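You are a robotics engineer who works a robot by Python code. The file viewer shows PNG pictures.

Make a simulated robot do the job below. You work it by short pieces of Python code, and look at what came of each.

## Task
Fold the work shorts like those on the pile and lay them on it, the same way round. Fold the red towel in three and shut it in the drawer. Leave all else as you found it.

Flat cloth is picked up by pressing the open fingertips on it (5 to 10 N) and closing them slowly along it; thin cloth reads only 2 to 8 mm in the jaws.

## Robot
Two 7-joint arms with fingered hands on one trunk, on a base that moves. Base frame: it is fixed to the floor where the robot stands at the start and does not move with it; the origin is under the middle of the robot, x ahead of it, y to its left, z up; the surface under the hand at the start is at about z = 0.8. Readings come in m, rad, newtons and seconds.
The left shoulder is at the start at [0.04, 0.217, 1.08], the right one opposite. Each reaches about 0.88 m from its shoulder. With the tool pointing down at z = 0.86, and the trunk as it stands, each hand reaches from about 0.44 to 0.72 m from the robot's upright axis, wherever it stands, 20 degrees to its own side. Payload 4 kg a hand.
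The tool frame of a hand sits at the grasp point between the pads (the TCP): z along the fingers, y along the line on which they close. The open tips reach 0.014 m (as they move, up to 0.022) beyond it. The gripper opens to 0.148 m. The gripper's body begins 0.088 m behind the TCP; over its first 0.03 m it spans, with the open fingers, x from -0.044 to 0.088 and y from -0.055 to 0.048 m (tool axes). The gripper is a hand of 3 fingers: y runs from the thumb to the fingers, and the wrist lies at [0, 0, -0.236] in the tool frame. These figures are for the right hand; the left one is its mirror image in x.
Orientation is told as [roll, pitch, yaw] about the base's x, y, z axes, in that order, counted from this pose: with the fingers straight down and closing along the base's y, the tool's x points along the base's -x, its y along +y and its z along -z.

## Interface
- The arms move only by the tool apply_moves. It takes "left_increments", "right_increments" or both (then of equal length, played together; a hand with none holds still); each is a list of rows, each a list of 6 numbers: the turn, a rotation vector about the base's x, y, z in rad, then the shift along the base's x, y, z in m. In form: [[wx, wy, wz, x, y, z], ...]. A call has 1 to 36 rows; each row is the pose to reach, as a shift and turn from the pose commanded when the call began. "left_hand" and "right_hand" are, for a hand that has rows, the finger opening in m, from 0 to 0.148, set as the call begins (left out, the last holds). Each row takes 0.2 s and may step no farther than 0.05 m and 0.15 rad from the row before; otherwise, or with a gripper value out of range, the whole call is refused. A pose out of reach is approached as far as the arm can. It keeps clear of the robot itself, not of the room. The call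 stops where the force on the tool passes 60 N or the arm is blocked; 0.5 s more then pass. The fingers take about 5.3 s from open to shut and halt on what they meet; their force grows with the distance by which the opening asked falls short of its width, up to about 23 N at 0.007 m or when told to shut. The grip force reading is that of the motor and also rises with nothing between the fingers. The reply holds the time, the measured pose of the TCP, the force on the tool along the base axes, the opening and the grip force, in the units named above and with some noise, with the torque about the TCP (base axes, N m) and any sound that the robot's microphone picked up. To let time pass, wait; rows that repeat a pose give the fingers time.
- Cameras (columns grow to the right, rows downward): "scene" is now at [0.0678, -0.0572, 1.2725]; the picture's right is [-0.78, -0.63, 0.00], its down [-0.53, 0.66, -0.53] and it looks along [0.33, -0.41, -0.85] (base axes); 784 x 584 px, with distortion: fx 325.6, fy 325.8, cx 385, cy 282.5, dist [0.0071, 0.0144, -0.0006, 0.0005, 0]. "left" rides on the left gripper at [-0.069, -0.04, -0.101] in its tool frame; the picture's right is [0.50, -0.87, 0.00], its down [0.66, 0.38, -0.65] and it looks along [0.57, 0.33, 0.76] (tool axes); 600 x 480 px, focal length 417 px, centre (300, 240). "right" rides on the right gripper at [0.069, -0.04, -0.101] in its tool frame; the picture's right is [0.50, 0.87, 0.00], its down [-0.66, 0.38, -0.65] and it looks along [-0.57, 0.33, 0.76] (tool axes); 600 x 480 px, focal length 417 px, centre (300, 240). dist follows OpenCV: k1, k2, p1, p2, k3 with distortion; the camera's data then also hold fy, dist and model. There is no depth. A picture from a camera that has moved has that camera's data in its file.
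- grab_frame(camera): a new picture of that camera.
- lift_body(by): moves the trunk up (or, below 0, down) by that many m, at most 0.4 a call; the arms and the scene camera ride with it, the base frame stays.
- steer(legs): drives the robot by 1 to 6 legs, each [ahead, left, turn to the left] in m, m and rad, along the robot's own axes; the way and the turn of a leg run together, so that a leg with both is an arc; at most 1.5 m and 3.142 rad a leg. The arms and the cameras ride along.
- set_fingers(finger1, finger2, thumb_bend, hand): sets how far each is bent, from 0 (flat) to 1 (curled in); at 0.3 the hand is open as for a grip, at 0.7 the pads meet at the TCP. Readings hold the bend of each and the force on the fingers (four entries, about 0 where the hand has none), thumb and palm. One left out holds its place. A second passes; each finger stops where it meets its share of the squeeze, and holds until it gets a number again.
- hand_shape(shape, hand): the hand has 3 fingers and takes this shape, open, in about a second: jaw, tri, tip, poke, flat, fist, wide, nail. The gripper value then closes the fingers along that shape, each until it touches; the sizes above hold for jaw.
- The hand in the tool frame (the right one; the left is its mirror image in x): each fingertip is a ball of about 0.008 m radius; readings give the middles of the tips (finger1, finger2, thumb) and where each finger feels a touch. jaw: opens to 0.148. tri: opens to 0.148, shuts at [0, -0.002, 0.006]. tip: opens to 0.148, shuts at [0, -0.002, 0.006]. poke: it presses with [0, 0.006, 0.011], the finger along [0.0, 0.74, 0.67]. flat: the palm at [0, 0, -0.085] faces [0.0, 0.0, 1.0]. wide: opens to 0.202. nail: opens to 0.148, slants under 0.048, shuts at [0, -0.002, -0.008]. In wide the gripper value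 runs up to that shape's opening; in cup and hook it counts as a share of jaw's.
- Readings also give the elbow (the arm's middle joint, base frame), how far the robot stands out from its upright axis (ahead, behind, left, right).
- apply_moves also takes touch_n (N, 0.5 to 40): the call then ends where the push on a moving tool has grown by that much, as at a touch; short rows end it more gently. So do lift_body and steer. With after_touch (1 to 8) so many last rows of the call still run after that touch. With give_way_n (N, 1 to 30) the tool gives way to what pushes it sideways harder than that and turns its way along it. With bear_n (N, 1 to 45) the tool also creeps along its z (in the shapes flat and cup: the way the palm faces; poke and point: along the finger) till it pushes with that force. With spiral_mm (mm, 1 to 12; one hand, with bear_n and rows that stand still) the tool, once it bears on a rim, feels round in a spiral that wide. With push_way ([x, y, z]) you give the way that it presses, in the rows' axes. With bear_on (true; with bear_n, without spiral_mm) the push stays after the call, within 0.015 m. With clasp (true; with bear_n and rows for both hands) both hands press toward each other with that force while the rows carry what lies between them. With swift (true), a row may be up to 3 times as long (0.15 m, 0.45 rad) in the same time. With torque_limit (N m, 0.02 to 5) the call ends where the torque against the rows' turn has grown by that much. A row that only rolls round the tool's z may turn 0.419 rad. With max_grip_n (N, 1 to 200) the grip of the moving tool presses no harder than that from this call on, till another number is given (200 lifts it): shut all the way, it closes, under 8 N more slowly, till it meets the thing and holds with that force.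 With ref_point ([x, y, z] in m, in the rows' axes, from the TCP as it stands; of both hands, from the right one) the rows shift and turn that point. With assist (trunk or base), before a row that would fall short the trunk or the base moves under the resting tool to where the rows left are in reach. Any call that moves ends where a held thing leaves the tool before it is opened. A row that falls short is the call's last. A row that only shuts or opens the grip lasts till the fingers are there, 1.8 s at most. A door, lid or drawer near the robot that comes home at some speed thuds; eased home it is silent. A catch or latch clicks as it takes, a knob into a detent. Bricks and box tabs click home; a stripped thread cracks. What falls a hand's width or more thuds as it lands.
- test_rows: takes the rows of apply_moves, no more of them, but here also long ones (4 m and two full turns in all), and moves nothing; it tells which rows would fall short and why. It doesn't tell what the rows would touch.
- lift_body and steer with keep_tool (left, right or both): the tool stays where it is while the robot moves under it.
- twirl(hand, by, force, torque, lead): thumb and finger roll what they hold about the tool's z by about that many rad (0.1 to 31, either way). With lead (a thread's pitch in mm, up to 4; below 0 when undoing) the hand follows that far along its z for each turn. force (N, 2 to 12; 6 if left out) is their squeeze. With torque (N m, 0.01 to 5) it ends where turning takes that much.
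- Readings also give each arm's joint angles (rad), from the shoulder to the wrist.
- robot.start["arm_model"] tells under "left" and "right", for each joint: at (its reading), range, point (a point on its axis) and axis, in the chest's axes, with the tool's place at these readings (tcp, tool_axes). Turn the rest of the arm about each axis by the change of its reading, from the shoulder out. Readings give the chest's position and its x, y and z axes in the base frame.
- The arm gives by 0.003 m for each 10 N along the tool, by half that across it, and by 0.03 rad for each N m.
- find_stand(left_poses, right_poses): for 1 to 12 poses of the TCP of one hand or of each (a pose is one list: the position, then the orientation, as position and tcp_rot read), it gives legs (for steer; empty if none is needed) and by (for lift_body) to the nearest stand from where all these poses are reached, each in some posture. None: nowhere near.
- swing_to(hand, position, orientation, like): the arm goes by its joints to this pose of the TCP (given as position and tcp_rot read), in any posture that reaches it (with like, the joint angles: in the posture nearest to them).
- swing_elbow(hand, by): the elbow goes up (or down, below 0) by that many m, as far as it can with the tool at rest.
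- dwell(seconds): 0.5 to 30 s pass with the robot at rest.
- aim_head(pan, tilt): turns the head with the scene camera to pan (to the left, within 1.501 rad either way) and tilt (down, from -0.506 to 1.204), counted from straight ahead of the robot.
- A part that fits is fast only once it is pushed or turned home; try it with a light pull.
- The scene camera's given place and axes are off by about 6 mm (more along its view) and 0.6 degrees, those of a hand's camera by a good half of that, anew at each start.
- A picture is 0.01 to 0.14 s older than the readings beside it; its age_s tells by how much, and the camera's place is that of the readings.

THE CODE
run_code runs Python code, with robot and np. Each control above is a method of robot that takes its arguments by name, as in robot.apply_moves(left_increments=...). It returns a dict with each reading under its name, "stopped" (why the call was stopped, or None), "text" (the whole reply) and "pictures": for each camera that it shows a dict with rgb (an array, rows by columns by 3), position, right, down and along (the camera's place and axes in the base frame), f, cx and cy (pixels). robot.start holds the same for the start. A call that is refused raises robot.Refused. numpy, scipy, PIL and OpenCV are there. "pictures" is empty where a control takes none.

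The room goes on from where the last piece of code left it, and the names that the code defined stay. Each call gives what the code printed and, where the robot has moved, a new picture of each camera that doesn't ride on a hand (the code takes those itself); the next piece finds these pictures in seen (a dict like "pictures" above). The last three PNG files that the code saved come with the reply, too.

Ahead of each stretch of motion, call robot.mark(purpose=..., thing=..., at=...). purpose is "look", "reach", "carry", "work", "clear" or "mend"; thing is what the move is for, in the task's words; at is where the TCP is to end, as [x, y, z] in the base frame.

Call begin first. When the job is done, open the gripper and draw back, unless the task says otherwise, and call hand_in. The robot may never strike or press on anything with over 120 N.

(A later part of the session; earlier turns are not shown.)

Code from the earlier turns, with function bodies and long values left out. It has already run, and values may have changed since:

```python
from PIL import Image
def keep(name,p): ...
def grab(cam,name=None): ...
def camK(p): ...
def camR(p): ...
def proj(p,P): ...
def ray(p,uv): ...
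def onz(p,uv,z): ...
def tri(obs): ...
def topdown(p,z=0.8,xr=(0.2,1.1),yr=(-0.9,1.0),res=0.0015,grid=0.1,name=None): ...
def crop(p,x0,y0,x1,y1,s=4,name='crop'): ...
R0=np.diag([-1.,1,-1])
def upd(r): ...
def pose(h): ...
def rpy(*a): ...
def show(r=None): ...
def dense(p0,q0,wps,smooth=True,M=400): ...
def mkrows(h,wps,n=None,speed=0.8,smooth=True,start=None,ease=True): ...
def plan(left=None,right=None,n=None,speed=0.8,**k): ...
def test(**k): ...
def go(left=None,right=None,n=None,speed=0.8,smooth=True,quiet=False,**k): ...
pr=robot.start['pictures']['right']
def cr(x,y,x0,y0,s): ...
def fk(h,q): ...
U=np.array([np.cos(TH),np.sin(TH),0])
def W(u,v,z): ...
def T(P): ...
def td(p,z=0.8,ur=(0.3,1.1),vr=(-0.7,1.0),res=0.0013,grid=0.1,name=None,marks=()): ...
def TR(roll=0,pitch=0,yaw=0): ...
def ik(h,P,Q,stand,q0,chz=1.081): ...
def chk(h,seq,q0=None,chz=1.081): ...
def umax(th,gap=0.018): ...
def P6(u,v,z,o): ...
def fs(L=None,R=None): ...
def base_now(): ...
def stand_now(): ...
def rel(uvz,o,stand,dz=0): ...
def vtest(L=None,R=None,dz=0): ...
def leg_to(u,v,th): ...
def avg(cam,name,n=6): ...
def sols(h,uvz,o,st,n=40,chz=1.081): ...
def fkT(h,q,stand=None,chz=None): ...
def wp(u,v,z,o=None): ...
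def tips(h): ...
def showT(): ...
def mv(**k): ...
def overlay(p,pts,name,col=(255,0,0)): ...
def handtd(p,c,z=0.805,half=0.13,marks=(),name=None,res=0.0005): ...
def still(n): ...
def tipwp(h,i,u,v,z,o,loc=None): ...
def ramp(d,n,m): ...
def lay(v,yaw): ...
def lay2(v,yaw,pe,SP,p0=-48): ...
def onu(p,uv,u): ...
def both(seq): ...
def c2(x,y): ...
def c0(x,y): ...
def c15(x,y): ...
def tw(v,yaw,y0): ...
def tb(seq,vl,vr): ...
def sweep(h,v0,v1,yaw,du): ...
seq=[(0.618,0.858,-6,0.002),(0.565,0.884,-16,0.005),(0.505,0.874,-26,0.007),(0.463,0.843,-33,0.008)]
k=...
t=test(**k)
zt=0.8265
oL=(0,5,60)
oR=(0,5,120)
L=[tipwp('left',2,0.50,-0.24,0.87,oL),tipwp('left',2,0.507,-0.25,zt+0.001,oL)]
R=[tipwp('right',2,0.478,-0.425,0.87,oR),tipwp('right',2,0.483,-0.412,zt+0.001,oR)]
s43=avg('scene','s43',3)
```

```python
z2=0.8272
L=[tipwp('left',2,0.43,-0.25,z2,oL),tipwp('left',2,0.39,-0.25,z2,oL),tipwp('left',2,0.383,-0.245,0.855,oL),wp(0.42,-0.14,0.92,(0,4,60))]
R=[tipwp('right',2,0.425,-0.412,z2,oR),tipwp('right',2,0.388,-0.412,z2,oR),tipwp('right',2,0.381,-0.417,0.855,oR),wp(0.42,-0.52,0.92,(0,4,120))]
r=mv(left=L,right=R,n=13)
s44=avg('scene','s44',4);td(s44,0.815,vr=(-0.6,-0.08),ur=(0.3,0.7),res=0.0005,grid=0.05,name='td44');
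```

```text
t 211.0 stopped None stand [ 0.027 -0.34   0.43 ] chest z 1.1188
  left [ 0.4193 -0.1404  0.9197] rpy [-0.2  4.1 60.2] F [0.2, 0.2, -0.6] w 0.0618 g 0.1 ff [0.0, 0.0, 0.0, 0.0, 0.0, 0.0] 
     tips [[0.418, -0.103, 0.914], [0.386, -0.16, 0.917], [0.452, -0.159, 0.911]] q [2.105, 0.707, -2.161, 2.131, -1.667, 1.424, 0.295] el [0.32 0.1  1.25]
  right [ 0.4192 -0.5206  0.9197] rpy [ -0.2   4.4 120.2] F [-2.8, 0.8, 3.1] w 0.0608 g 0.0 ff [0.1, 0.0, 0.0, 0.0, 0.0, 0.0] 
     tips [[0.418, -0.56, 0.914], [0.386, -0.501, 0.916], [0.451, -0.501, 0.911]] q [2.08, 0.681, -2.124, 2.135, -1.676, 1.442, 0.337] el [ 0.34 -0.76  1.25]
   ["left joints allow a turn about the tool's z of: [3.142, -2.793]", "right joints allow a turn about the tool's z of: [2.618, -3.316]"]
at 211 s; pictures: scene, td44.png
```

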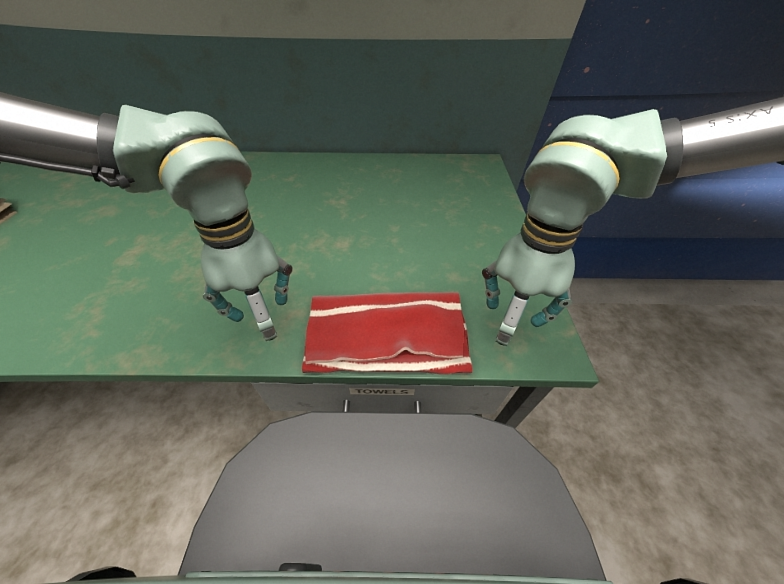

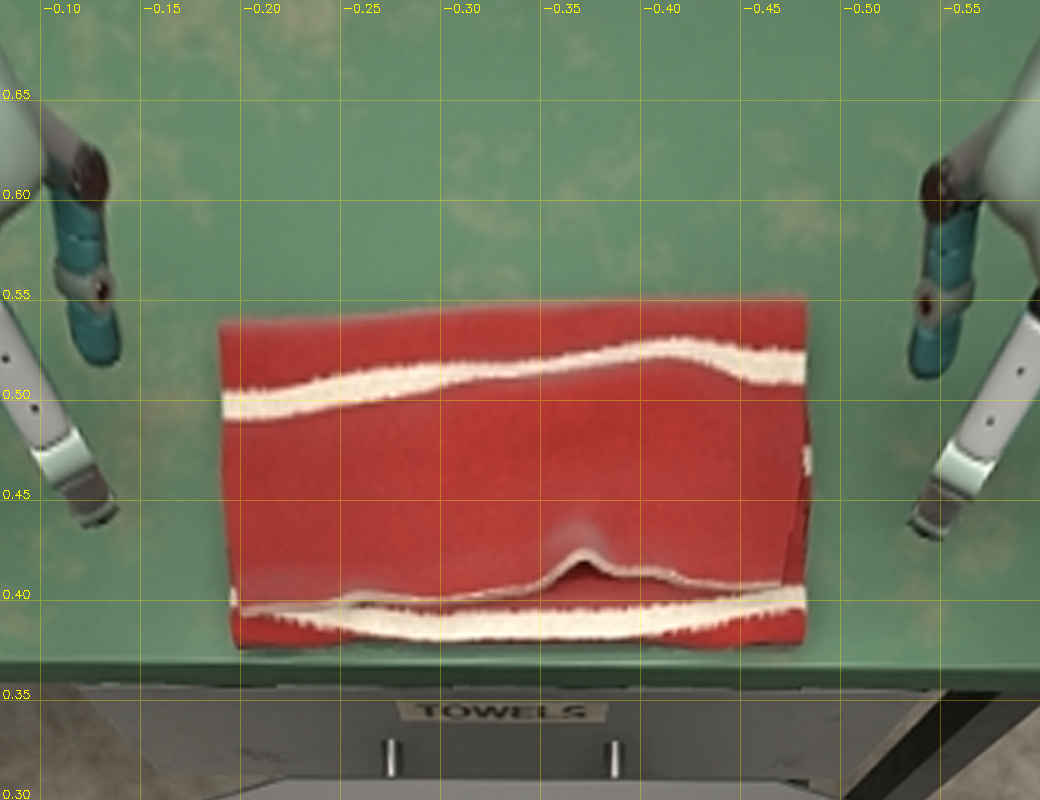

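```python
robot.mark(purpose='reach',thing='drawer handle',at=list(W(0.33,-0.33,0.69)))
l=leg_to(-0.215,-0.333,0);print(l)
r=upd(robot.steer(legs=[l]));showT()
s45=avg('scene','s45',5);crop(s45,275,245,505,385,s=6,name='c45');grab('right','r45');
```

```text
[-0.2421077073878127, 0.00805596944694363, -0.007502450355699464]
t 213.4 stopped None stand [-0.213 -0.334  0.086] chest z 1.1188
  left [ 0.1813 -0.1354  0.9193] rpy [-0.1  4.1 59.9] F [0.4, 0.8, -0.8] w 0.0618 g 0.0 ff [0.0, 0.1, 0.0, 0.0, 0.0, 0.1] 
     tips [[0.18, -0.098, 0.914], [0.148, -0.155, 0.916], [0.214, -0.154, 0.911]] q [2.103, 0.707, -2.161, 2.131, -1.669, 1.424, 0.298] el [0.09 0.1  1.25]
  right [ 0.1796 -0.5152  0.9194] rpy [ -0.2   4.4 120. ] F [-2.6, 0.2, 3.2] w 0.0608 g 0.0 ff [0.0, 0.0, 0.0, 0.0, 0.0, 0.1] 
     tips [[0.178, -0.554, 0.914], [0.146, -0.496, 0.915], [0.211, -0.496, 0.911]] q [2.08, 0.681, -2.124, 2.133, -1.677, 1.442, 0.337] el [ 0.1  -0.76  1.25]
at 213 s; pictures: scene, c45.png, r45.png
```

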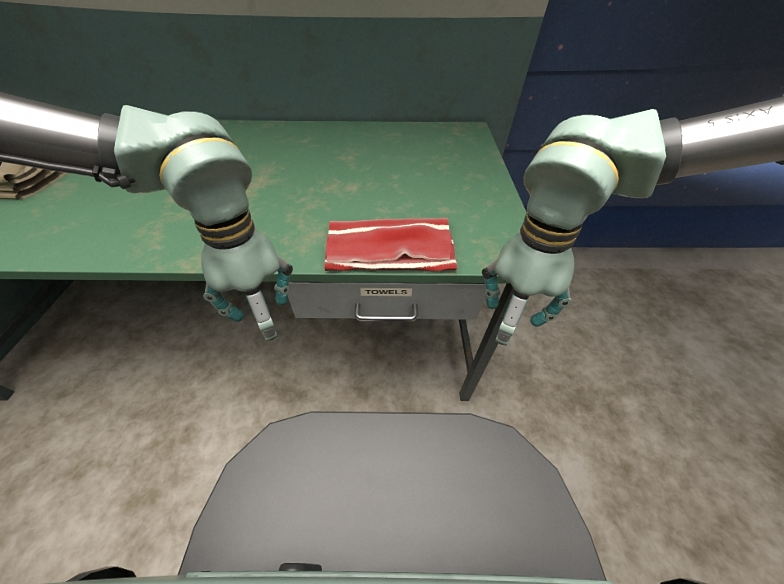

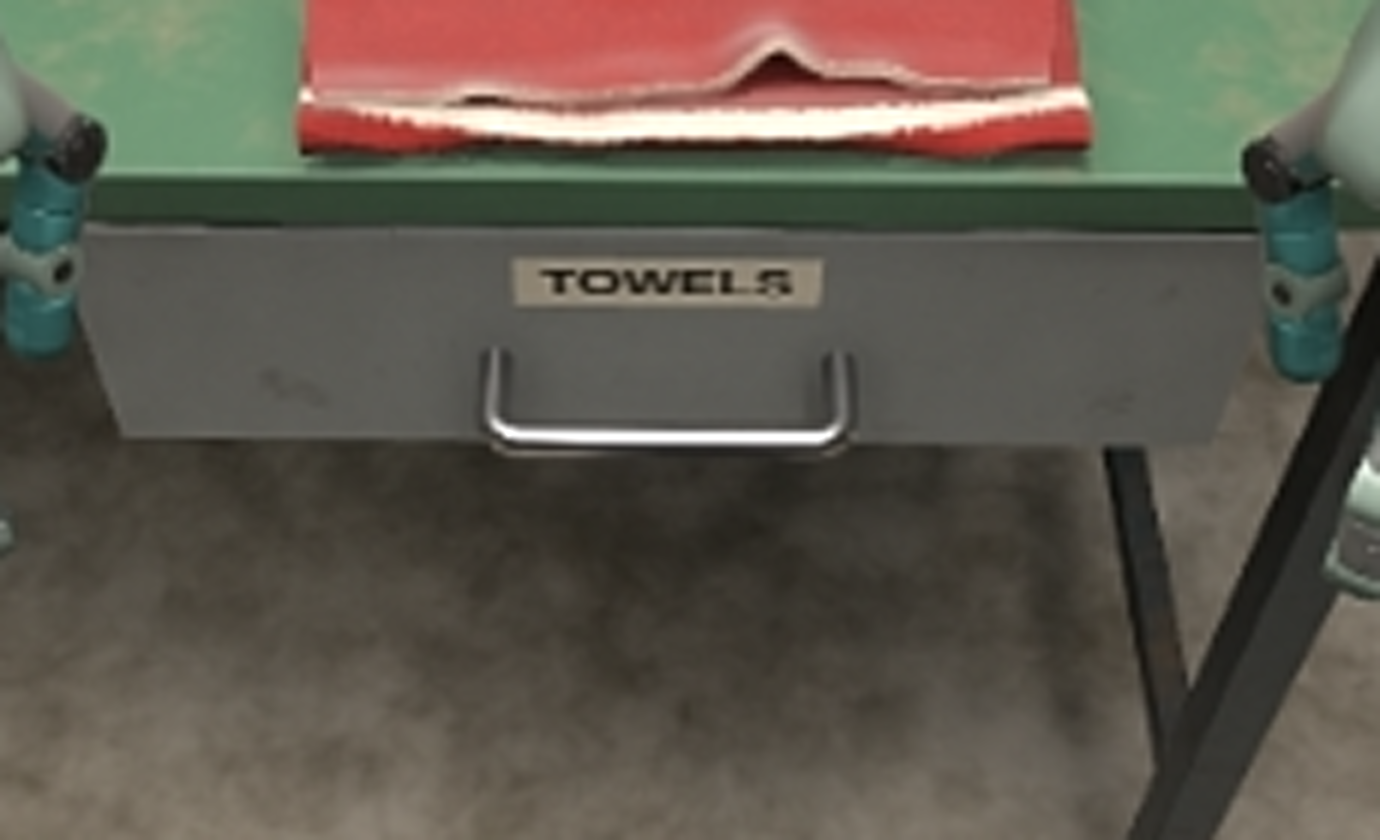

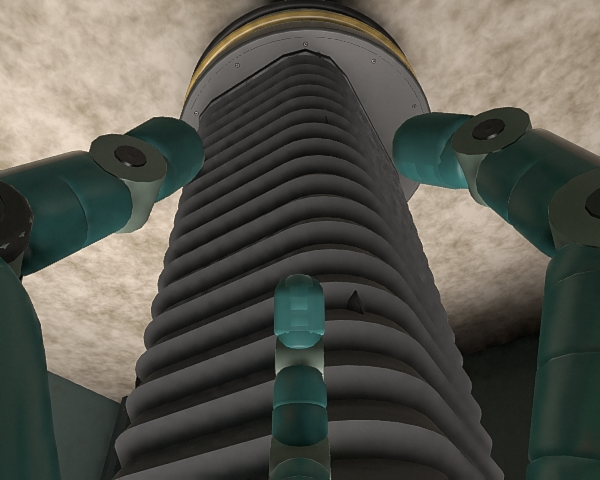

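```python
def linefit(obs):
    A=[];b=[]
    for p,uv in obs:
        d=T(ray(p,[uv])[0]);c=T(p['position']);n=np.array([-d[2],d[0]]);n/=np.linalg.norm(n)
        A.append(n);b.append(n@c[[0,2]])
    x=np.linalg.lstsq(np.array(A),np.array(b),rcond=None)[0];return x.round(4),(np.array(A)@x-b).round(4)
def c45(x,y):return (s45,cr(x,y,275,245,6))
print('bar',linefit([c45(665,441),c15(720,305),c2(700,455),c0(610,520),(pr,(415,45))]))
print('post base',linefit([c45(493,355),c45(838,359),c15(503,183),c2(479,277),(pr,(444,160)),(pr,(243,21))]))
print('front bottom',linefit([c45(300,437),c15(400,234),c2(300,270)]))
print('front top',linefit([c45(600,231),c15(500,96),c2(500,186)]))
print(onu(s45,[cr(493,355,275,245,6),cr(838,359,275,245,6),cr(122,436,275,245,6),cr(1212,444,275,245,6)],0.372).round(3))
R=[wp(0.25,-0.38,0.84,(0,-15,98)),wp(0.305,-0.33,0.745,(0,-25,90)),wp(0.328,-0.33,0.692,(0,-25,90)),wp(0.21,-0.33,0.692,(0,-10,90)),wp(0.10,-0.33,0.692,(0,6,90)),wp(0.11,-0.33,0.80,(0,6,90))]
p0,q0=pose('right');rows=[list((q*q0.inv()).as_rotvec())+list(p-p0) for p,q in R]
print(robot.test_rows(right_increments=np.array(rows).tolist())['text'])
```

```text
bar (array([0.3309, 0.6932]), array([-0.0013, -0.0007, -0.0006,  0.0028, -0.0003]))
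post base (array([0.3686, 0.6994]), array([-0.0009,  0.0005,  0.0001,  0.001 ,  0.0015, -0.0023]))
front bottom (array([0.3684, 0.644 ]), array([-0.0001, -0.0002,  0.0003]))
front top (array([0.37  , 0.7748]), array([ 0.,  0., -0.]))
[[ 0.372 -0.262  0.696]
 [ 0.372 -0.401  0.694]
 [ 0.372 -0.101  0.64 ]
 [ 0.372 -0.565  0.635]]
every row is in reach
right fingertips at the last pose, as now bent (base frame): [[0.055, -0.369, 0.796], [0.062, -0.304, 0.796], [0.115, -0.342, 0.79]]
at 213 s; pictures: scene
```

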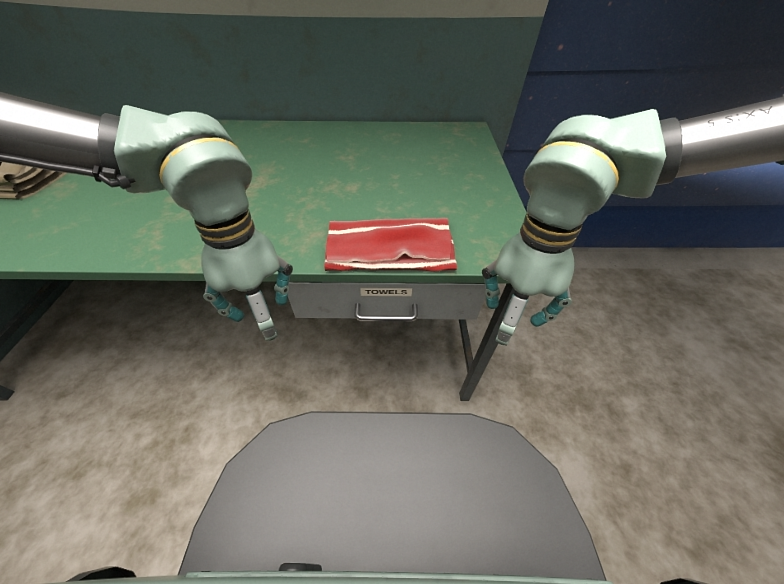

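```python
oH=(0,-20,30)
zt_=TR(*oH).apply(R0@np.array([0,0,1.]))
G=W(0.335,-0.327,0.689)
R=[wp(0.24,-0.40,0.85,(0,-10,60)),(G-0.075*zt_-0.006*U,TR(*oH)),(G-0.035*zt_,TR(*oH))]
t=test(right=R+[(G,TR(*oH))])
if 'every row is in reach' in t:
    r=mv(right=R,right_hand=0.045)
    p=grab('right','r46')
    overlay(p,[(0.329,v,0.695) for v in np.arange(-0.39,-0.26,0.01)],'o46')
    s46=avg('scene','s46',2);crop(s46,305,225,485,365,s=6,name='c46');
```

```text
every row is in reach
right fingertips at the last pose, as now bent (base frame): [[0.269, -0.352, 0.67], [0.326, -0.325, 0.69], [0.32, -0.391, 0.69]]
t 217.0 stopped None stand [-0.213 -0.334  0.086] chest z 1.1189
  left [ 0.1809 -0.1352  0.9191] rpy [-0.1  4.1 59.9] F [0.1, 0.7, -0.9] w 0.0618 g 0.0 ff [0.0, 0.1, 0.0, 0.1, 0.0, 0.0] 
     tips [[0.18, -0.097, 0.913], [0.148, -0.154, 0.916], [0.214, -0.154, 0.911]] q [2.103, 0.707, -2.161, 2.133, -1.669, 1.424, 0.3] el [0.09 0.1  1.25]
  right [ 0.3228 -0.3269  0.7212] rpy [ -0.1 -20.   29.9] F [-1.4, 0.5, 1.9] w 0.0451 g 0.0 ff [0.0, 0.0, 0.1, 0.0, 0.0, 0.0] 
     tips [[0.297, -0.326, 0.706], [0.339, -0.3, 0.721], [0.339, -0.353, 0.721]] q [1.478, 0.134, -2.03, 1.573, -2.431, 1.302, 2.351] el [ 0.19 -0.57  1.07]
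   ["right joints allow a turn about the tool's z of: [1.047, -5.76]"]
at 217 s; pictures: scene, r46.png, o46.png, c46.png
```

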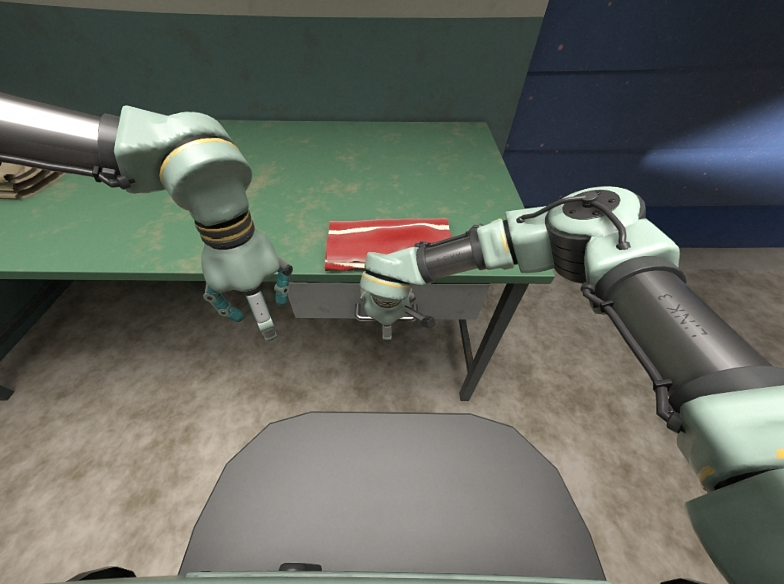

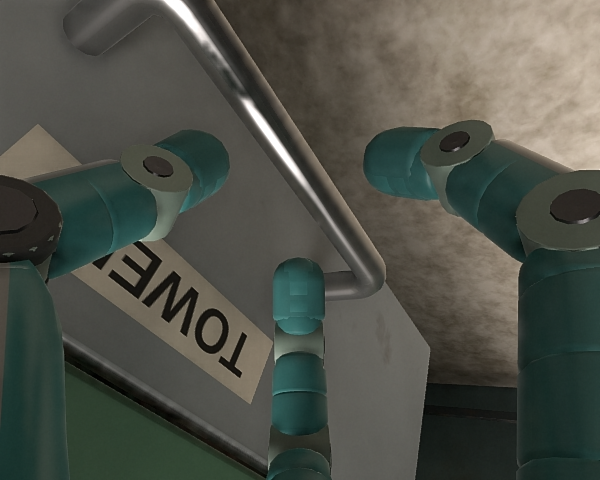

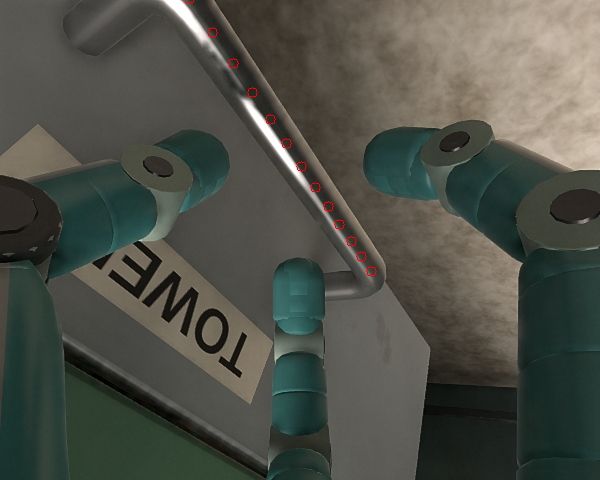

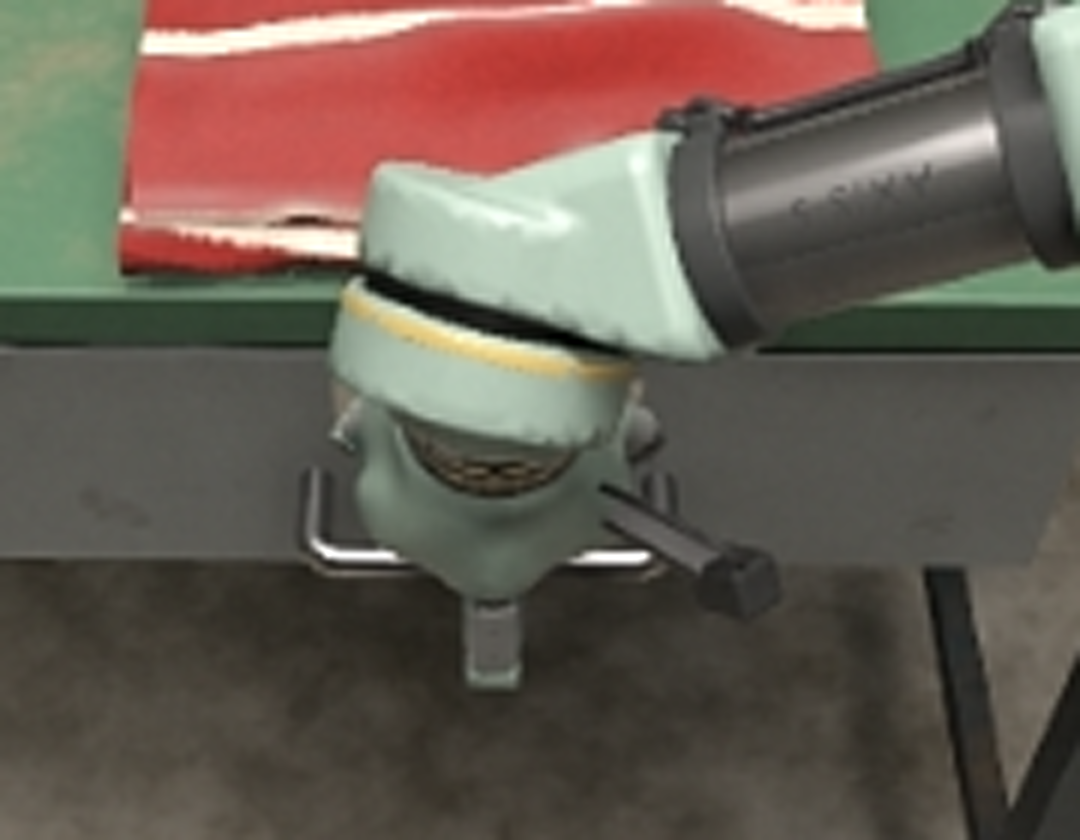

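```python
r=mv(right=[(W(0.334,-0.327,0.690),TR(*oH))],n=4,touch_n=6)
if r['stopped'] is None:
    r=upd(robot.apply_moves(right_increments=ramp(-0.003*U,6,9),right_hand=0.0));showT()
    grab('right','r47')
    robot.mark(purpose='work',thing='drawer, pull open',at=list(W(0.085,-0.327,0.69)))
    R=[(W(0.215,-0.327,0.690),TR(*oH))]
    t=test(right=R)
    if 'every row is in reach' in t:
        r=mv(right=R,n=10,give_way_n=8)
        grab('right','r48')
```

```text
t 219.0 stopped None stand [-0.213 -0.334  0.086] chest z 1.1188
  left [ 0.181  -0.1351  0.9192] rpy [-0.1  4.1 59.9] F [0.5, 0.8, -0.6] w 0.0618 g 0.0 ff [0.0, 0.0, 0.0, 0.0, 0.0, 0.1] 
     tips [[0.18, -0.097, 0.914], [0.148, -0.154, 0.916], [0.214, -0.154, 0.911]] q [2.105, 0.707, -2.161, 2.133, -1.669, 1.424, 0.298] el [0.09 0.1  1.25]
  right [ 0.3344 -0.3267  0.6906] rpy [ -0.1 -20.   30. ] F [1.7, -0.2, 0.3] w 0.0456 g 0.0 ff [0.1, 0.3, 0.0, 0.1, 1.3, 0.0] 
     tips [[0.309, -0.326, 0.675], [0.352, -0.3, 0.69], [0.351, -0.353, 0.69]] q [1.41, 0.115, -2.033, 1.468, -2.443, 1.25, 2.318] el [ 0.19 -0.56  1.05]
   ["right joints allow a turn about the tool's z of: [1.047, -5.585]"]
t 221.4 stopped None stand [-0.213 -0.334  0.086] chest z 1.1187
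  left [ 0.182  -0.1354  0.9189] rpy [-0.1  4.2 59.9] F [0.3, 1.0, -1.1] w 0.0618 g 0.1 ff [0.0, 0.1, 0.0, 0.1, 0.1, 0.0] 
     tips [[0.181, -0.098, 0.913], [0.149, -0.154, 0.916], [0.215, -0.154, 0.91]] q [2.105, 0.707, -2.159, 2.133, -1.669, 1.424, 0.3] el [0.09 0.1  1.25]
  right [ 0.3312 -0.3298  0.6851] rpy [ -0.3 -19.8  30. ] F [3.4, -3.9, -5.3] w 0.0113 g 22.4 ff [19.2, 0.1, 0.1, 0.1, 23.0, 0.1] 
     tips [[0.32, -0.329, 0.677], [0.334, -0.323, 0.688], [0.333, -0.331, 0.682]] q [1.405, 0.119, -2.04, 1.475, -2.452, 1.253, 2.327] el [ 0.18 -0.56  1.04]
   ["right joints allow a turn about the tool's z of: [1.047, -5.76]"]
every row is in reach
right fingertips at the last pose, as now bent (base frame): [[0.173, -0.341, 0.686], [0.187, -0.336, 0.699], [0.185, -0.344, 0.693]]
t 224.0 stopped None stand [-0.213 -0.334  0.086] chest z 1.1188
  left [ 0.1816 -0.1354  0.9191] rpy [-0.1  4.1 59.9] F [0.2, 1.0, -0.7] w 0.0618 g 0.1 ff [0.0, 0.0, 0.0, 0.0, 0.0, 0.1] 
     tips [[0.181, -0.098, 0.913], [0.148, -0.155, 0.916], [0.215, -0.154, 0.911]] q [2.105, 0.707, -2.159, 2.135, -1.669, 1.424, 0.3] el [0.09 0.1  1.25]
  right [ 0.2161 -0.3298  0.6857] rpy [  0.3 -22.2  31.1] F [3.4, -5.3, -7.3] w 0.0092 g 23.4 ff [19.9, 0.1, 0.0, 0.0, 22.6, 0.0] 
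     tips [[0.207, -0.33, 0.675], [0.219, -0.323, 0.689], [0.219, -0.332, 0.683]] q [1.395, 0.129, -2.122, 1.913, -2.789, 1.506, 2.665] el [ 0.18 -0.57  1.04]
   ["right joints allow a turn about the tool's z of: [0.349, -6.283]"]
at 224 s; pictures: scene, r47.png, r48.png
```

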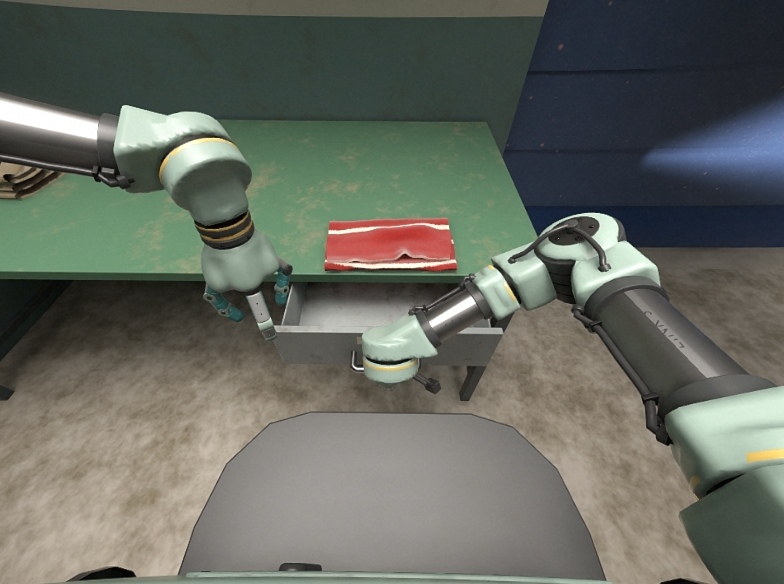

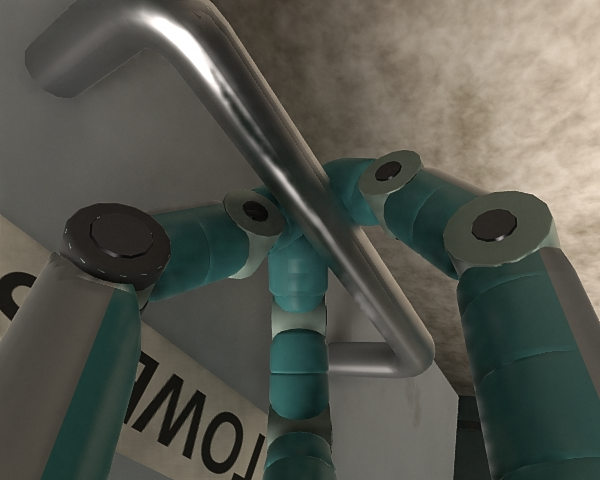

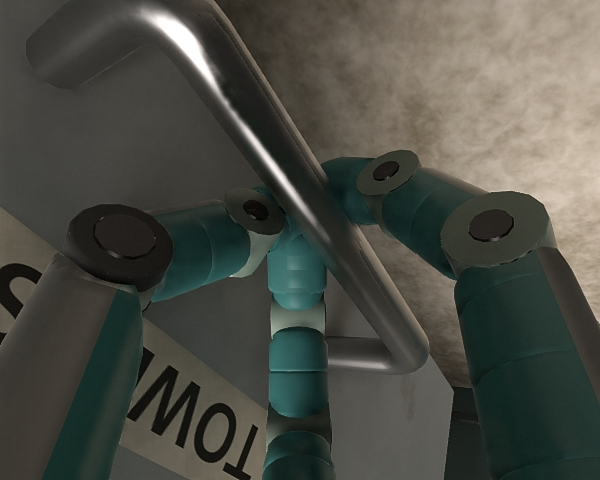

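```python
s=stand_now()
r=upd(robot.steer(legs=[leg_to(s[0]-0.135,s[1],s[2])],touch_n=15));showT()
s49=avg('scene','s49',3);crop(s49,265,195,525,385,s=5,name='c49');grab('right','r49');
```

```text
t 227.3 stopped None stand [-0.342 -0.335 -0.029] chest z 1.1188
  left [ 0.0473 -0.1358  0.9188] rpy [-0.1  4.2 59.8] F [-0.4, 0.1, -0.2] w 0.0618 g 0.0 ff [0.0, 0.0, 0.1, 0.0, 0.1, 0.0] 
     tips [[0.047, -0.098, 0.913], [0.014, -0.155, 0.916], [0.08, -0.154, 0.91]] q [2.105, 0.707, -2.161, 2.133, -1.669, 1.424, 0.298] el [-0.05  0.1   1.25]
  right [ 0.0807 -0.3302  0.6854] rpy [  0.4 -22.1  31. ] F [2.6, -5.1, -7.2] w 0.0092 g 23.5 ff [20.3, 0.0, 0.0, 0.0, 22.6, 0.0] 
     tips [[0.072, -0.33, 0.675], [0.084, -0.324, 0.689], [0.084, -0.333, 0.683]] q [1.395, 0.127, -2.122, 1.915, -2.789, 1.508, 2.665] el [ 0.05 -0.57  1.04]
at 227 s; pictures: scene, c49.png, r49.png
```

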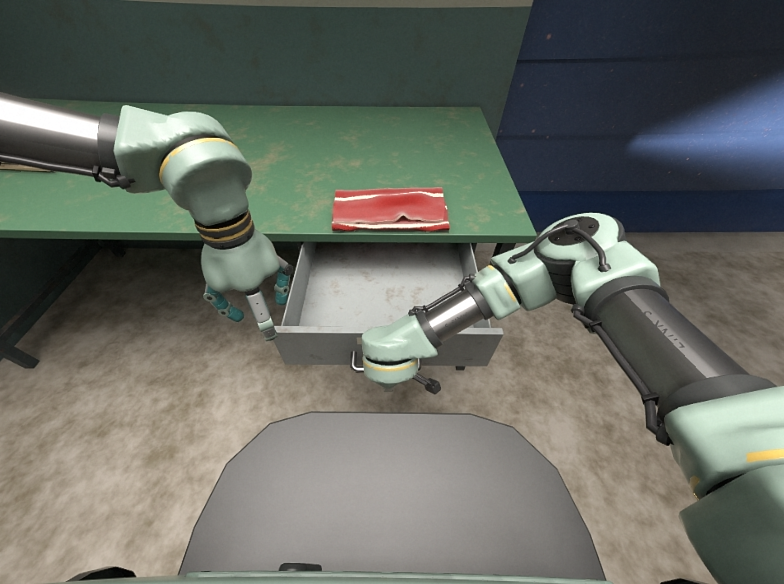

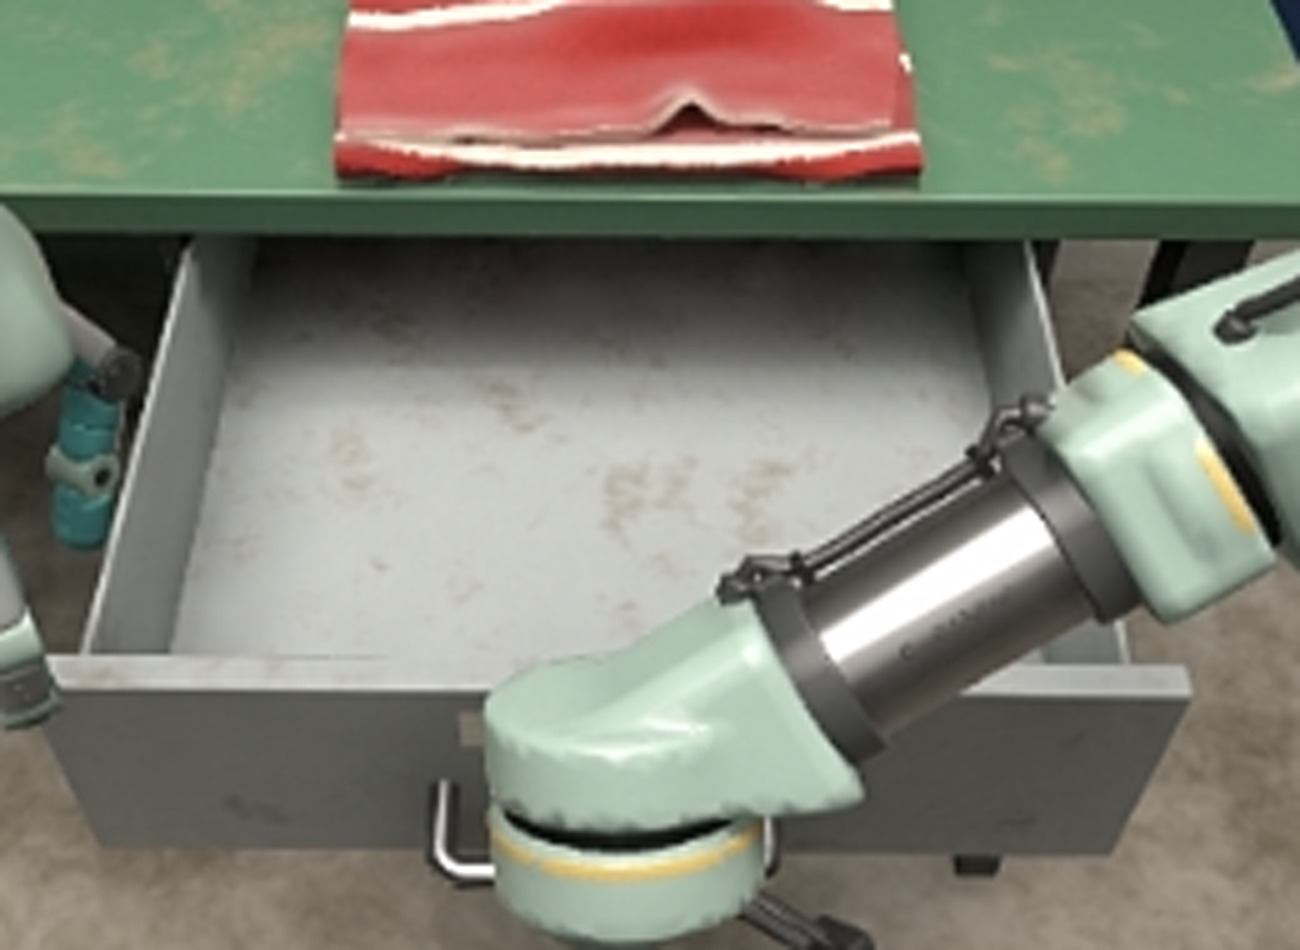

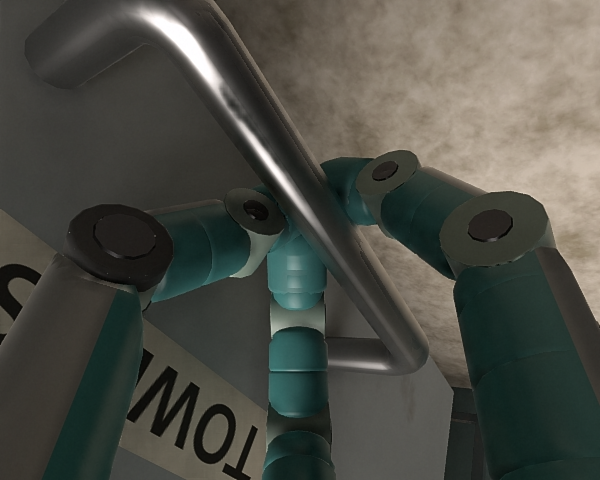

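```python
print('floor edge L',[T(onz(s49,[cr(172,650,265,195,5),cr(230,380,265,195,5)],z)).round(3).tolist() for z in(0.645,0.655)])
print('wall top L',T(onz(s49,[cr(92,650,265,195,5),cr(190,243,265,195,5),cr(1028,245,265,195,5),cr(1120,650,265,195,5)],0.765)).round(3).tolist())
print('panel top',T(onz(s49,[cr(300,660,265,195,5),cr(300,687,265,195,5)],0.775)).round(3).tolist())
S0=stand_now()
def seqT(v): return [((0.25,v,0.90),(0,-25,90),S0),((0.37,v,0.84),(0,-32,90),S0),((0.385,v,0.797),(0,-32,90),S0),((0.372,v,0.82),(0,-32,90),S0),((0.36,v,0.94),(0,-35,90),S0),((0.315,v,0.93),(0,-32,90),S0),((0.32,v,0.775),(0,-30,90),S0),((0.26,v,0.72),(0,-25,90),S0),((0.22,v,0.678),(0,-22,90),S0),((0.22,v,0.85),(0,-15,90),S0)]
r_=vtest(R=[((0.043,-0.33,0.686),(0,-10,31),S0),((0.035,-0.33,0.76),(0,-10,31),S0),((0.12,-0.40,0.88),(0,-15,70),S0)]+seqT(-0.437))
r_=vtest(L=seqT(-0.223))
```

```text
floor edge L [[[0.212, -0.117, 0.645], [0.395, -0.118, 0.645]], [[0.205, -0.12, 0.655], [0.386, -0.121, 0.655]]]
wall top L [[0.131, -0.123, 0.765], [0.378, -0.121, 0.765], [0.377, -0.547, 0.765], [0.132, -0.542, 0.765]]
panel top [[0.12, -0.21, 0.775], [0.107, -0.212, 0.775]]
every row is in reach
every row is in reach
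at 227 s; pictures: scene
```

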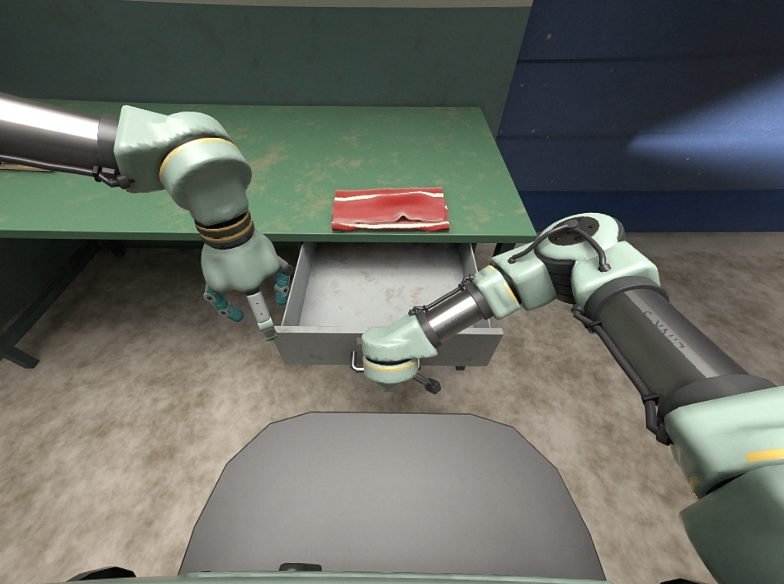

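```python
r=mv(right=[wp(0.042,-0.329,0.687,(0,-12,30.5))],n=6,touch_n=12)
p_,q_=pose('right');t_=T(p_)
robot.mark(purpose='clear',thing='drawer handle',at=list(W(t_[0]-0.012,-0.33,0.76)))
r=upd(robot.apply_moves(right_increments=ramp(0.002*U+np.array([0,0,0.003]),4,6),right_hand=0.040));showT()
grab('right','r50');
```

```text
t 229.4 stopped None stand [-0.342 -0.335 -0.029] chest z 1.1188
  left [ 0.0468 -0.1356  0.919 ] rpy [-0.1  4.1 59.8] F [-0.5, 0.0, 0.1] w 0.0618 g 0.0 ff [0.0, 0.1, 0.1, 0.1, 0.0, 0.0] 
     tips [[0.046, -0.098, 0.913], [0.014, -0.155, 0.916], [0.08, -0.154, 0.911]] q [2.105, 0.707, -2.159, 2.133, -1.669, 1.424, 0.3] el [-0.05  0.1   1.25]
  right [ 0.0429 -0.3313  0.6816] rpy [ -0.6 -12.3  30.5] F [4.8, -2.2, -7.0] w 0.0062 g 22.3 ff [24.0, 0.0, 0.1, 0.0, 29.9, 0.0] 
     tips [[0.034, -0.33, 0.675], [0.046, -0.323, 0.683], [0.044, -0.332, 0.679]] q [1.368, 0.148, -2.061, 1.923, -2.615, 1.496, 2.587] el [ 0.05 -0.58  1.03]
   ["right joints allow a turn about the tool's z of: [0.698, -6.109]"]
t 232.0 stopped None stand [-0.342 -0.335 -0.029] chest z 1.1188
  left [ 0.0463 -0.1354  0.9192] rpy [-0.1  4.1 59.8] F [-0.3, -0.1, 0.2] w 0.0618 g 0.0 ff [0.1, 0.0, 0.0, 0.0, 0.0, 0.0] 
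     tips [[0.045, -0.098, 0.914], [0.013, -0.154, 0.916], [0.079, -0.154, 0.911]] q [2.103, 0.705, -2.161, 2.133, -1.669, 1.424, 0.298] el [-0.05  0.1   1.25]
  right [ 0.0428 -0.3286  0.6902] rpy [ -0.2 -12.2  30.5] F [0.2, -0.2, -0.2] w 0.0397 g 0.0 ff [0.1, 0.0, 0.1, 0.0, 0.1, 0.0] 
     tips [[0.017, -0.329, 0.678], [0.057, -0.304, 0.687], [0.057, -0.353, 0.687]] q [1.381, 0.15, -2.046, 1.936, -2.601, 1.503, 2.578] el [ 0.05 -0.58  1.04]
   ["right joints allow a turn about the tool's z of: [0.698, -6.109]"]
at 232 s; pictures: scene, r50.png
```

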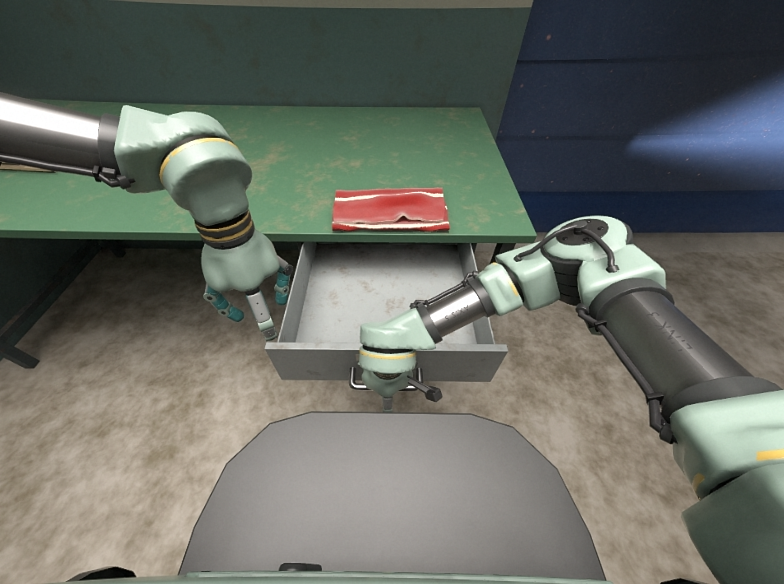

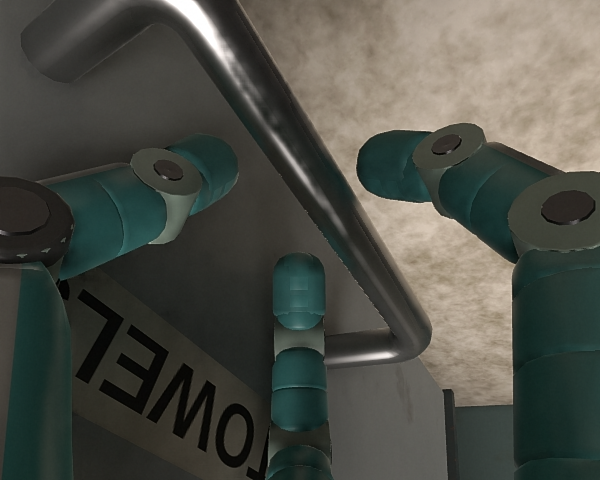

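```python
r=go(right=[wp(0.041,-0.329,0.74,(0,-12,31)),wp(0.04,-0.335,0.80,(0,-12,38))],n=4,quiet=True)
robot.mark(purpose='reach',thing='red towel, front edge of the folded packet',at=list(W(0.379,-0.437,0.797)))
oT=(0,-32,90);thumb=(0,-0.052,0.006)
L=[wp(0.25,-0.20,0.89,(0,-22,82)),tipwp('left',2,0.422,-0.223,0.85,oT,thumb)]
R=[wp(0.10,-0.37,0.85,(0,-15,55)),wp(0.27,-0.43,0.865,(0,-27,84)),tipwp('right',2,0.424,-0.437,0.85,oT,thumb)]
t=test(left=L,right=R)
if 'every row is in reach' in t:
    r=mv(left=L,right=R,left_hand=0.088,right_hand=0.088)
    pl_=avg('left','l51',2);pr_=avg('right','r51',2);keep('l51',pl_);keep('r51',pr_)
    a=handtd(pl_,(0.41,-0.24),z=0.813,marks=tips('left'),half=0.1,res=0.0004);b=handtd(pr_,(0.41,-0.42),z=0.813,marks=tips('right'),half=0.1,res=0.0004)
    Image.fromarray(np.hstack([a,b])).save('h.png')
```

```text
every row is in reach
left fingertips at the last pose, as now bent (base frame): [[0.342, -0.223, 0.813], [0.336, -0.289, 0.813], [0.388, -0.26, 0.842]]
right fingertips at the last pose, as now bent (base frame): [[0.325, -0.493, 0.815], [0.329, -0.445, 0.815], [0.362, -0.472, 0.837]]
t 236.2 stopped None stand [-0.342 -0.335 -0.029] chest z 1.1197
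  left [ 0.3743 -0.2237  0.8275] rpy [  0.  -31.8  89.8] F [-0.8, -0.2, 0.2] w 0.0872 g 0.0 ff [0.0, 0.0, 0.1, 0.1, 0.0, 0.1] 
     tips [[0.355, -0.179, 0.809], [0.355, -0.269, 0.81], [0.422, -0.224, 0.85]] q [1.635, 0.25, -2.054, 1.155, -2.124, 1.004, 0.862] el [ 0.05 -0.05  1.13]
  right [ 0.3778 -0.4374  0.828 ] rpy [  0.1 -32.   90.2] F [-2.1, -0.4, 1.2] w 0.088 g 0.0 ff [0.0, 0.0, 0.1, 0.1, 0.0, 0.0] 
     tips [[0.359, -0.482, 0.809], [0.358, -0.393, 0.809], [0.425, -0.437, 0.85]] q [1.637, 0.237, -2.065, 1.136, -2.105, 0.99, 0.86] el [ 0.05 -0.61  1.13]
   ["left joints allow a turn about the tool's z of: [4.014, -2.618]", "right joints allow a turn about the tool's z of: [2.618, -3.84]"]
at 236 s; pictures: scene, l51.png, r51.png, h.png
```

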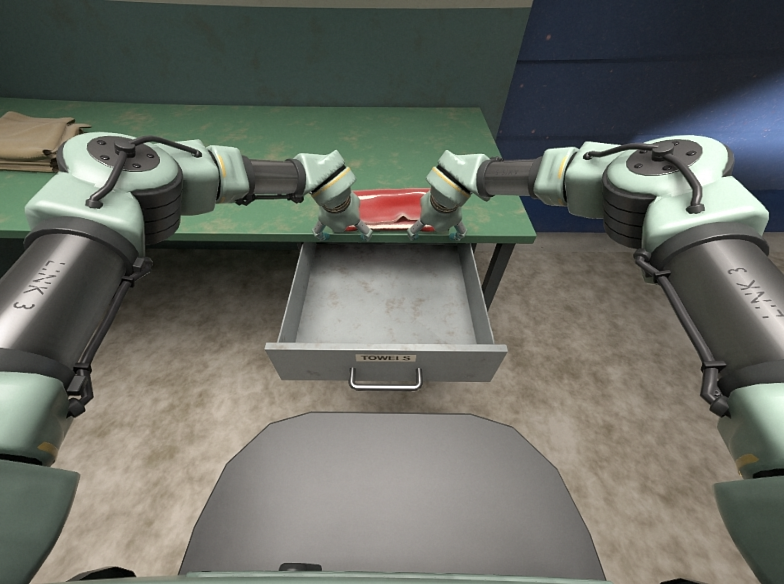

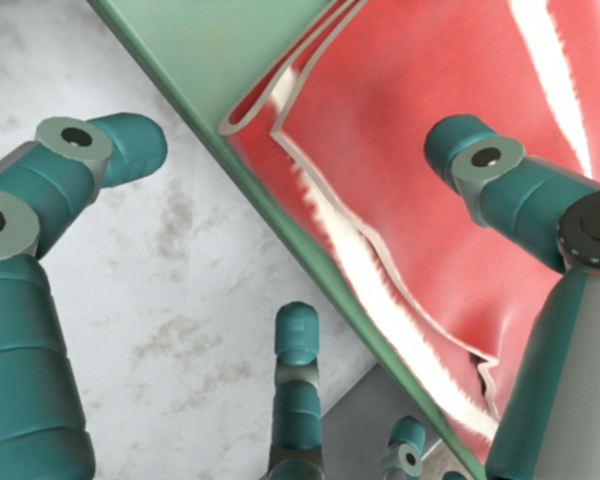

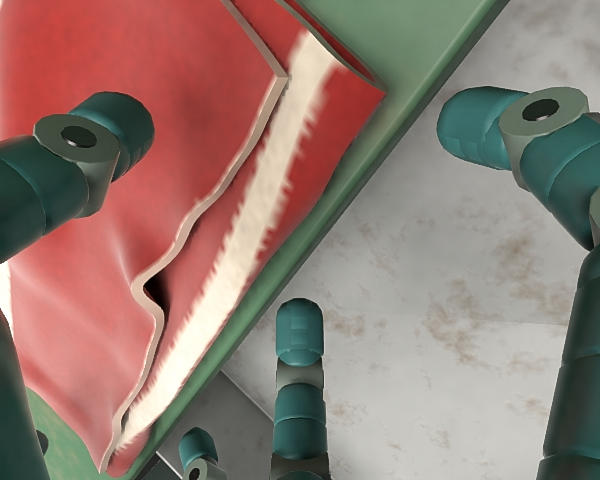

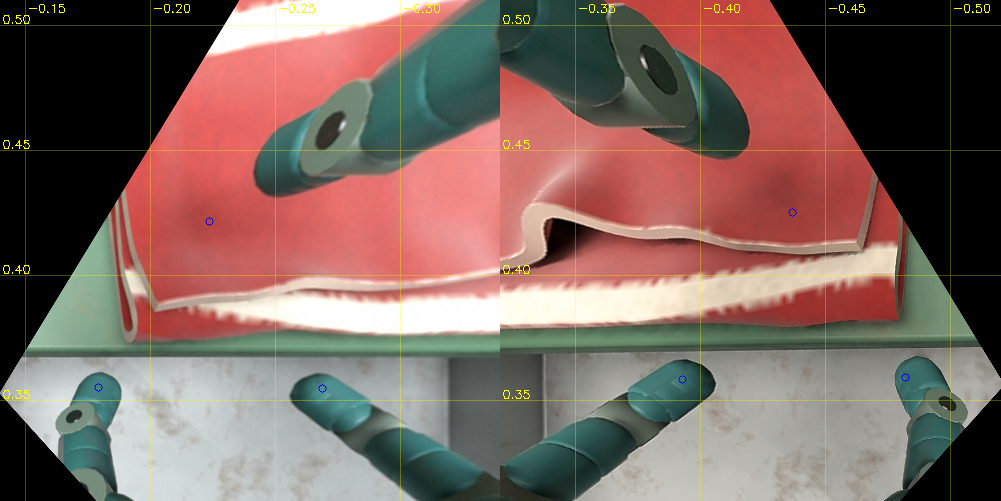

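```python
L=[tipwp('left',2,0.4235,-0.223,0.8215,oT,thumb)]
R=[tipwp('right',2,0.433,-0.437,0.8215,oT,(0,-0.057,0.006))]
r=go(left=L,right=R,n=5,right_hand=0.098,quiet=True)
r=upd(robot.apply_moves(left_increments=still(4),right_increments=still(4),bear_n=5));showT()
grab('right','r52')
zt_=TR(*oT).apply(R0@np.array([0,0,1.]))
r=upd(robot.apply_moves(left_increments=[[0]*6]+ramp(-0.019*zt_,16,21),right_increments=[[0]*6]+ramp(-0.022*zt_,17,21),bear_n=6,left_hand=0.0,right_hand=0.0));showT()
print(r['left_bend'],r['right_bend'])
grab('left','l53');grab('right','r53');
```

```text
t 239.0 stopped None stand [-0.342 -0.335 -0.029] chest z 1.1197
  left [ 0.3786 -0.2228  0.7956] rpy [  0.1 -32.   89.9] F [-1.5, 0.1, 1.4] w 0.0883 g 0.0 ff [0.0, 0.0, 0.0, 0.0, 0.0, 0.0] 
     tips [[0.36, -0.178, 0.777], [0.359, -0.268, 0.778], [0.426, -0.223, 0.818]] q [1.569, 0.23, -2.051, 1.089, -2.145, 0.956, 0.871] el [ 0.05 -0.06  1.1 ]
  right [ 0.3827 -0.4362  0.7937] rpy [  0.1 -32.1  90. ] F [-2.1, -0.7, 1.9] w 0.0983 g 0.1 ff [0.0, 0.0, 0.0, 0.1, 0.1, 0.0] 
     tips [[0.362, -0.486, 0.774], [0.361, -0.387, 0.774], [0.435, -0.436, 0.82]] q [1.564, 0.211, -2.059, 1.056, -2.121, 0.941, 0.86] el [ 0.05 -0.6   1.1 ]
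   ["left joints allow a turn about the tool's z of: [4.014, -2.618]", "right joints allow a turn about the tool's z of: [2.618, -3.84]"]
t 248.5 stopped None stand [-0.342 -0.335 -0.029] chest z 1.1196
  left [ 0.3621 -0.2241  0.8086] rpy [ -0.  -31.4  90. ] F [-13.3, 0.3, -1.3] w 0.0146 g 23.1 ff [0.1, 0.0, 0.0, 0.0, 0.1, 0.1] 
     tips [[0.365, -0.219, 0.802], [0.365, -0.229, 0.802], [0.38, -0.224, 0.817]] q [1.609, 0.258, -2.059, 1.19, -2.169, 0.995, 0.92] el [ 0.05 -0.05  1.12]
  right [ 0.3648 -0.4341  0.8076] rpy [  0.1 -31.   90.1] F [-16.2, 3.1, -3.1] w 0.0192 g 23.0 ff [0.1, 0.0, 0.0, 0.0, 0.0, 0.0] 
     tips [[0.367, -0.436, 0.801], [0.365, -0.426, 0.803], [0.382, -0.433, 0.817]] q [1.607, 0.239, -2.068, 1.161, -2.138, 0.988, 0.902] el [ 0.05 -0.61  1.12]
   ["left joints allow a turn about the tool's z of: [4.014, -2.618]", "right joints allow a turn about the tool's z of: [2.618, -4.014]"]
[0.71, 0.71, 0.6] [0.71, 0.71, 0.6]
at 249 s; pictures: scene, r52.png, l53.png, r53.png
```

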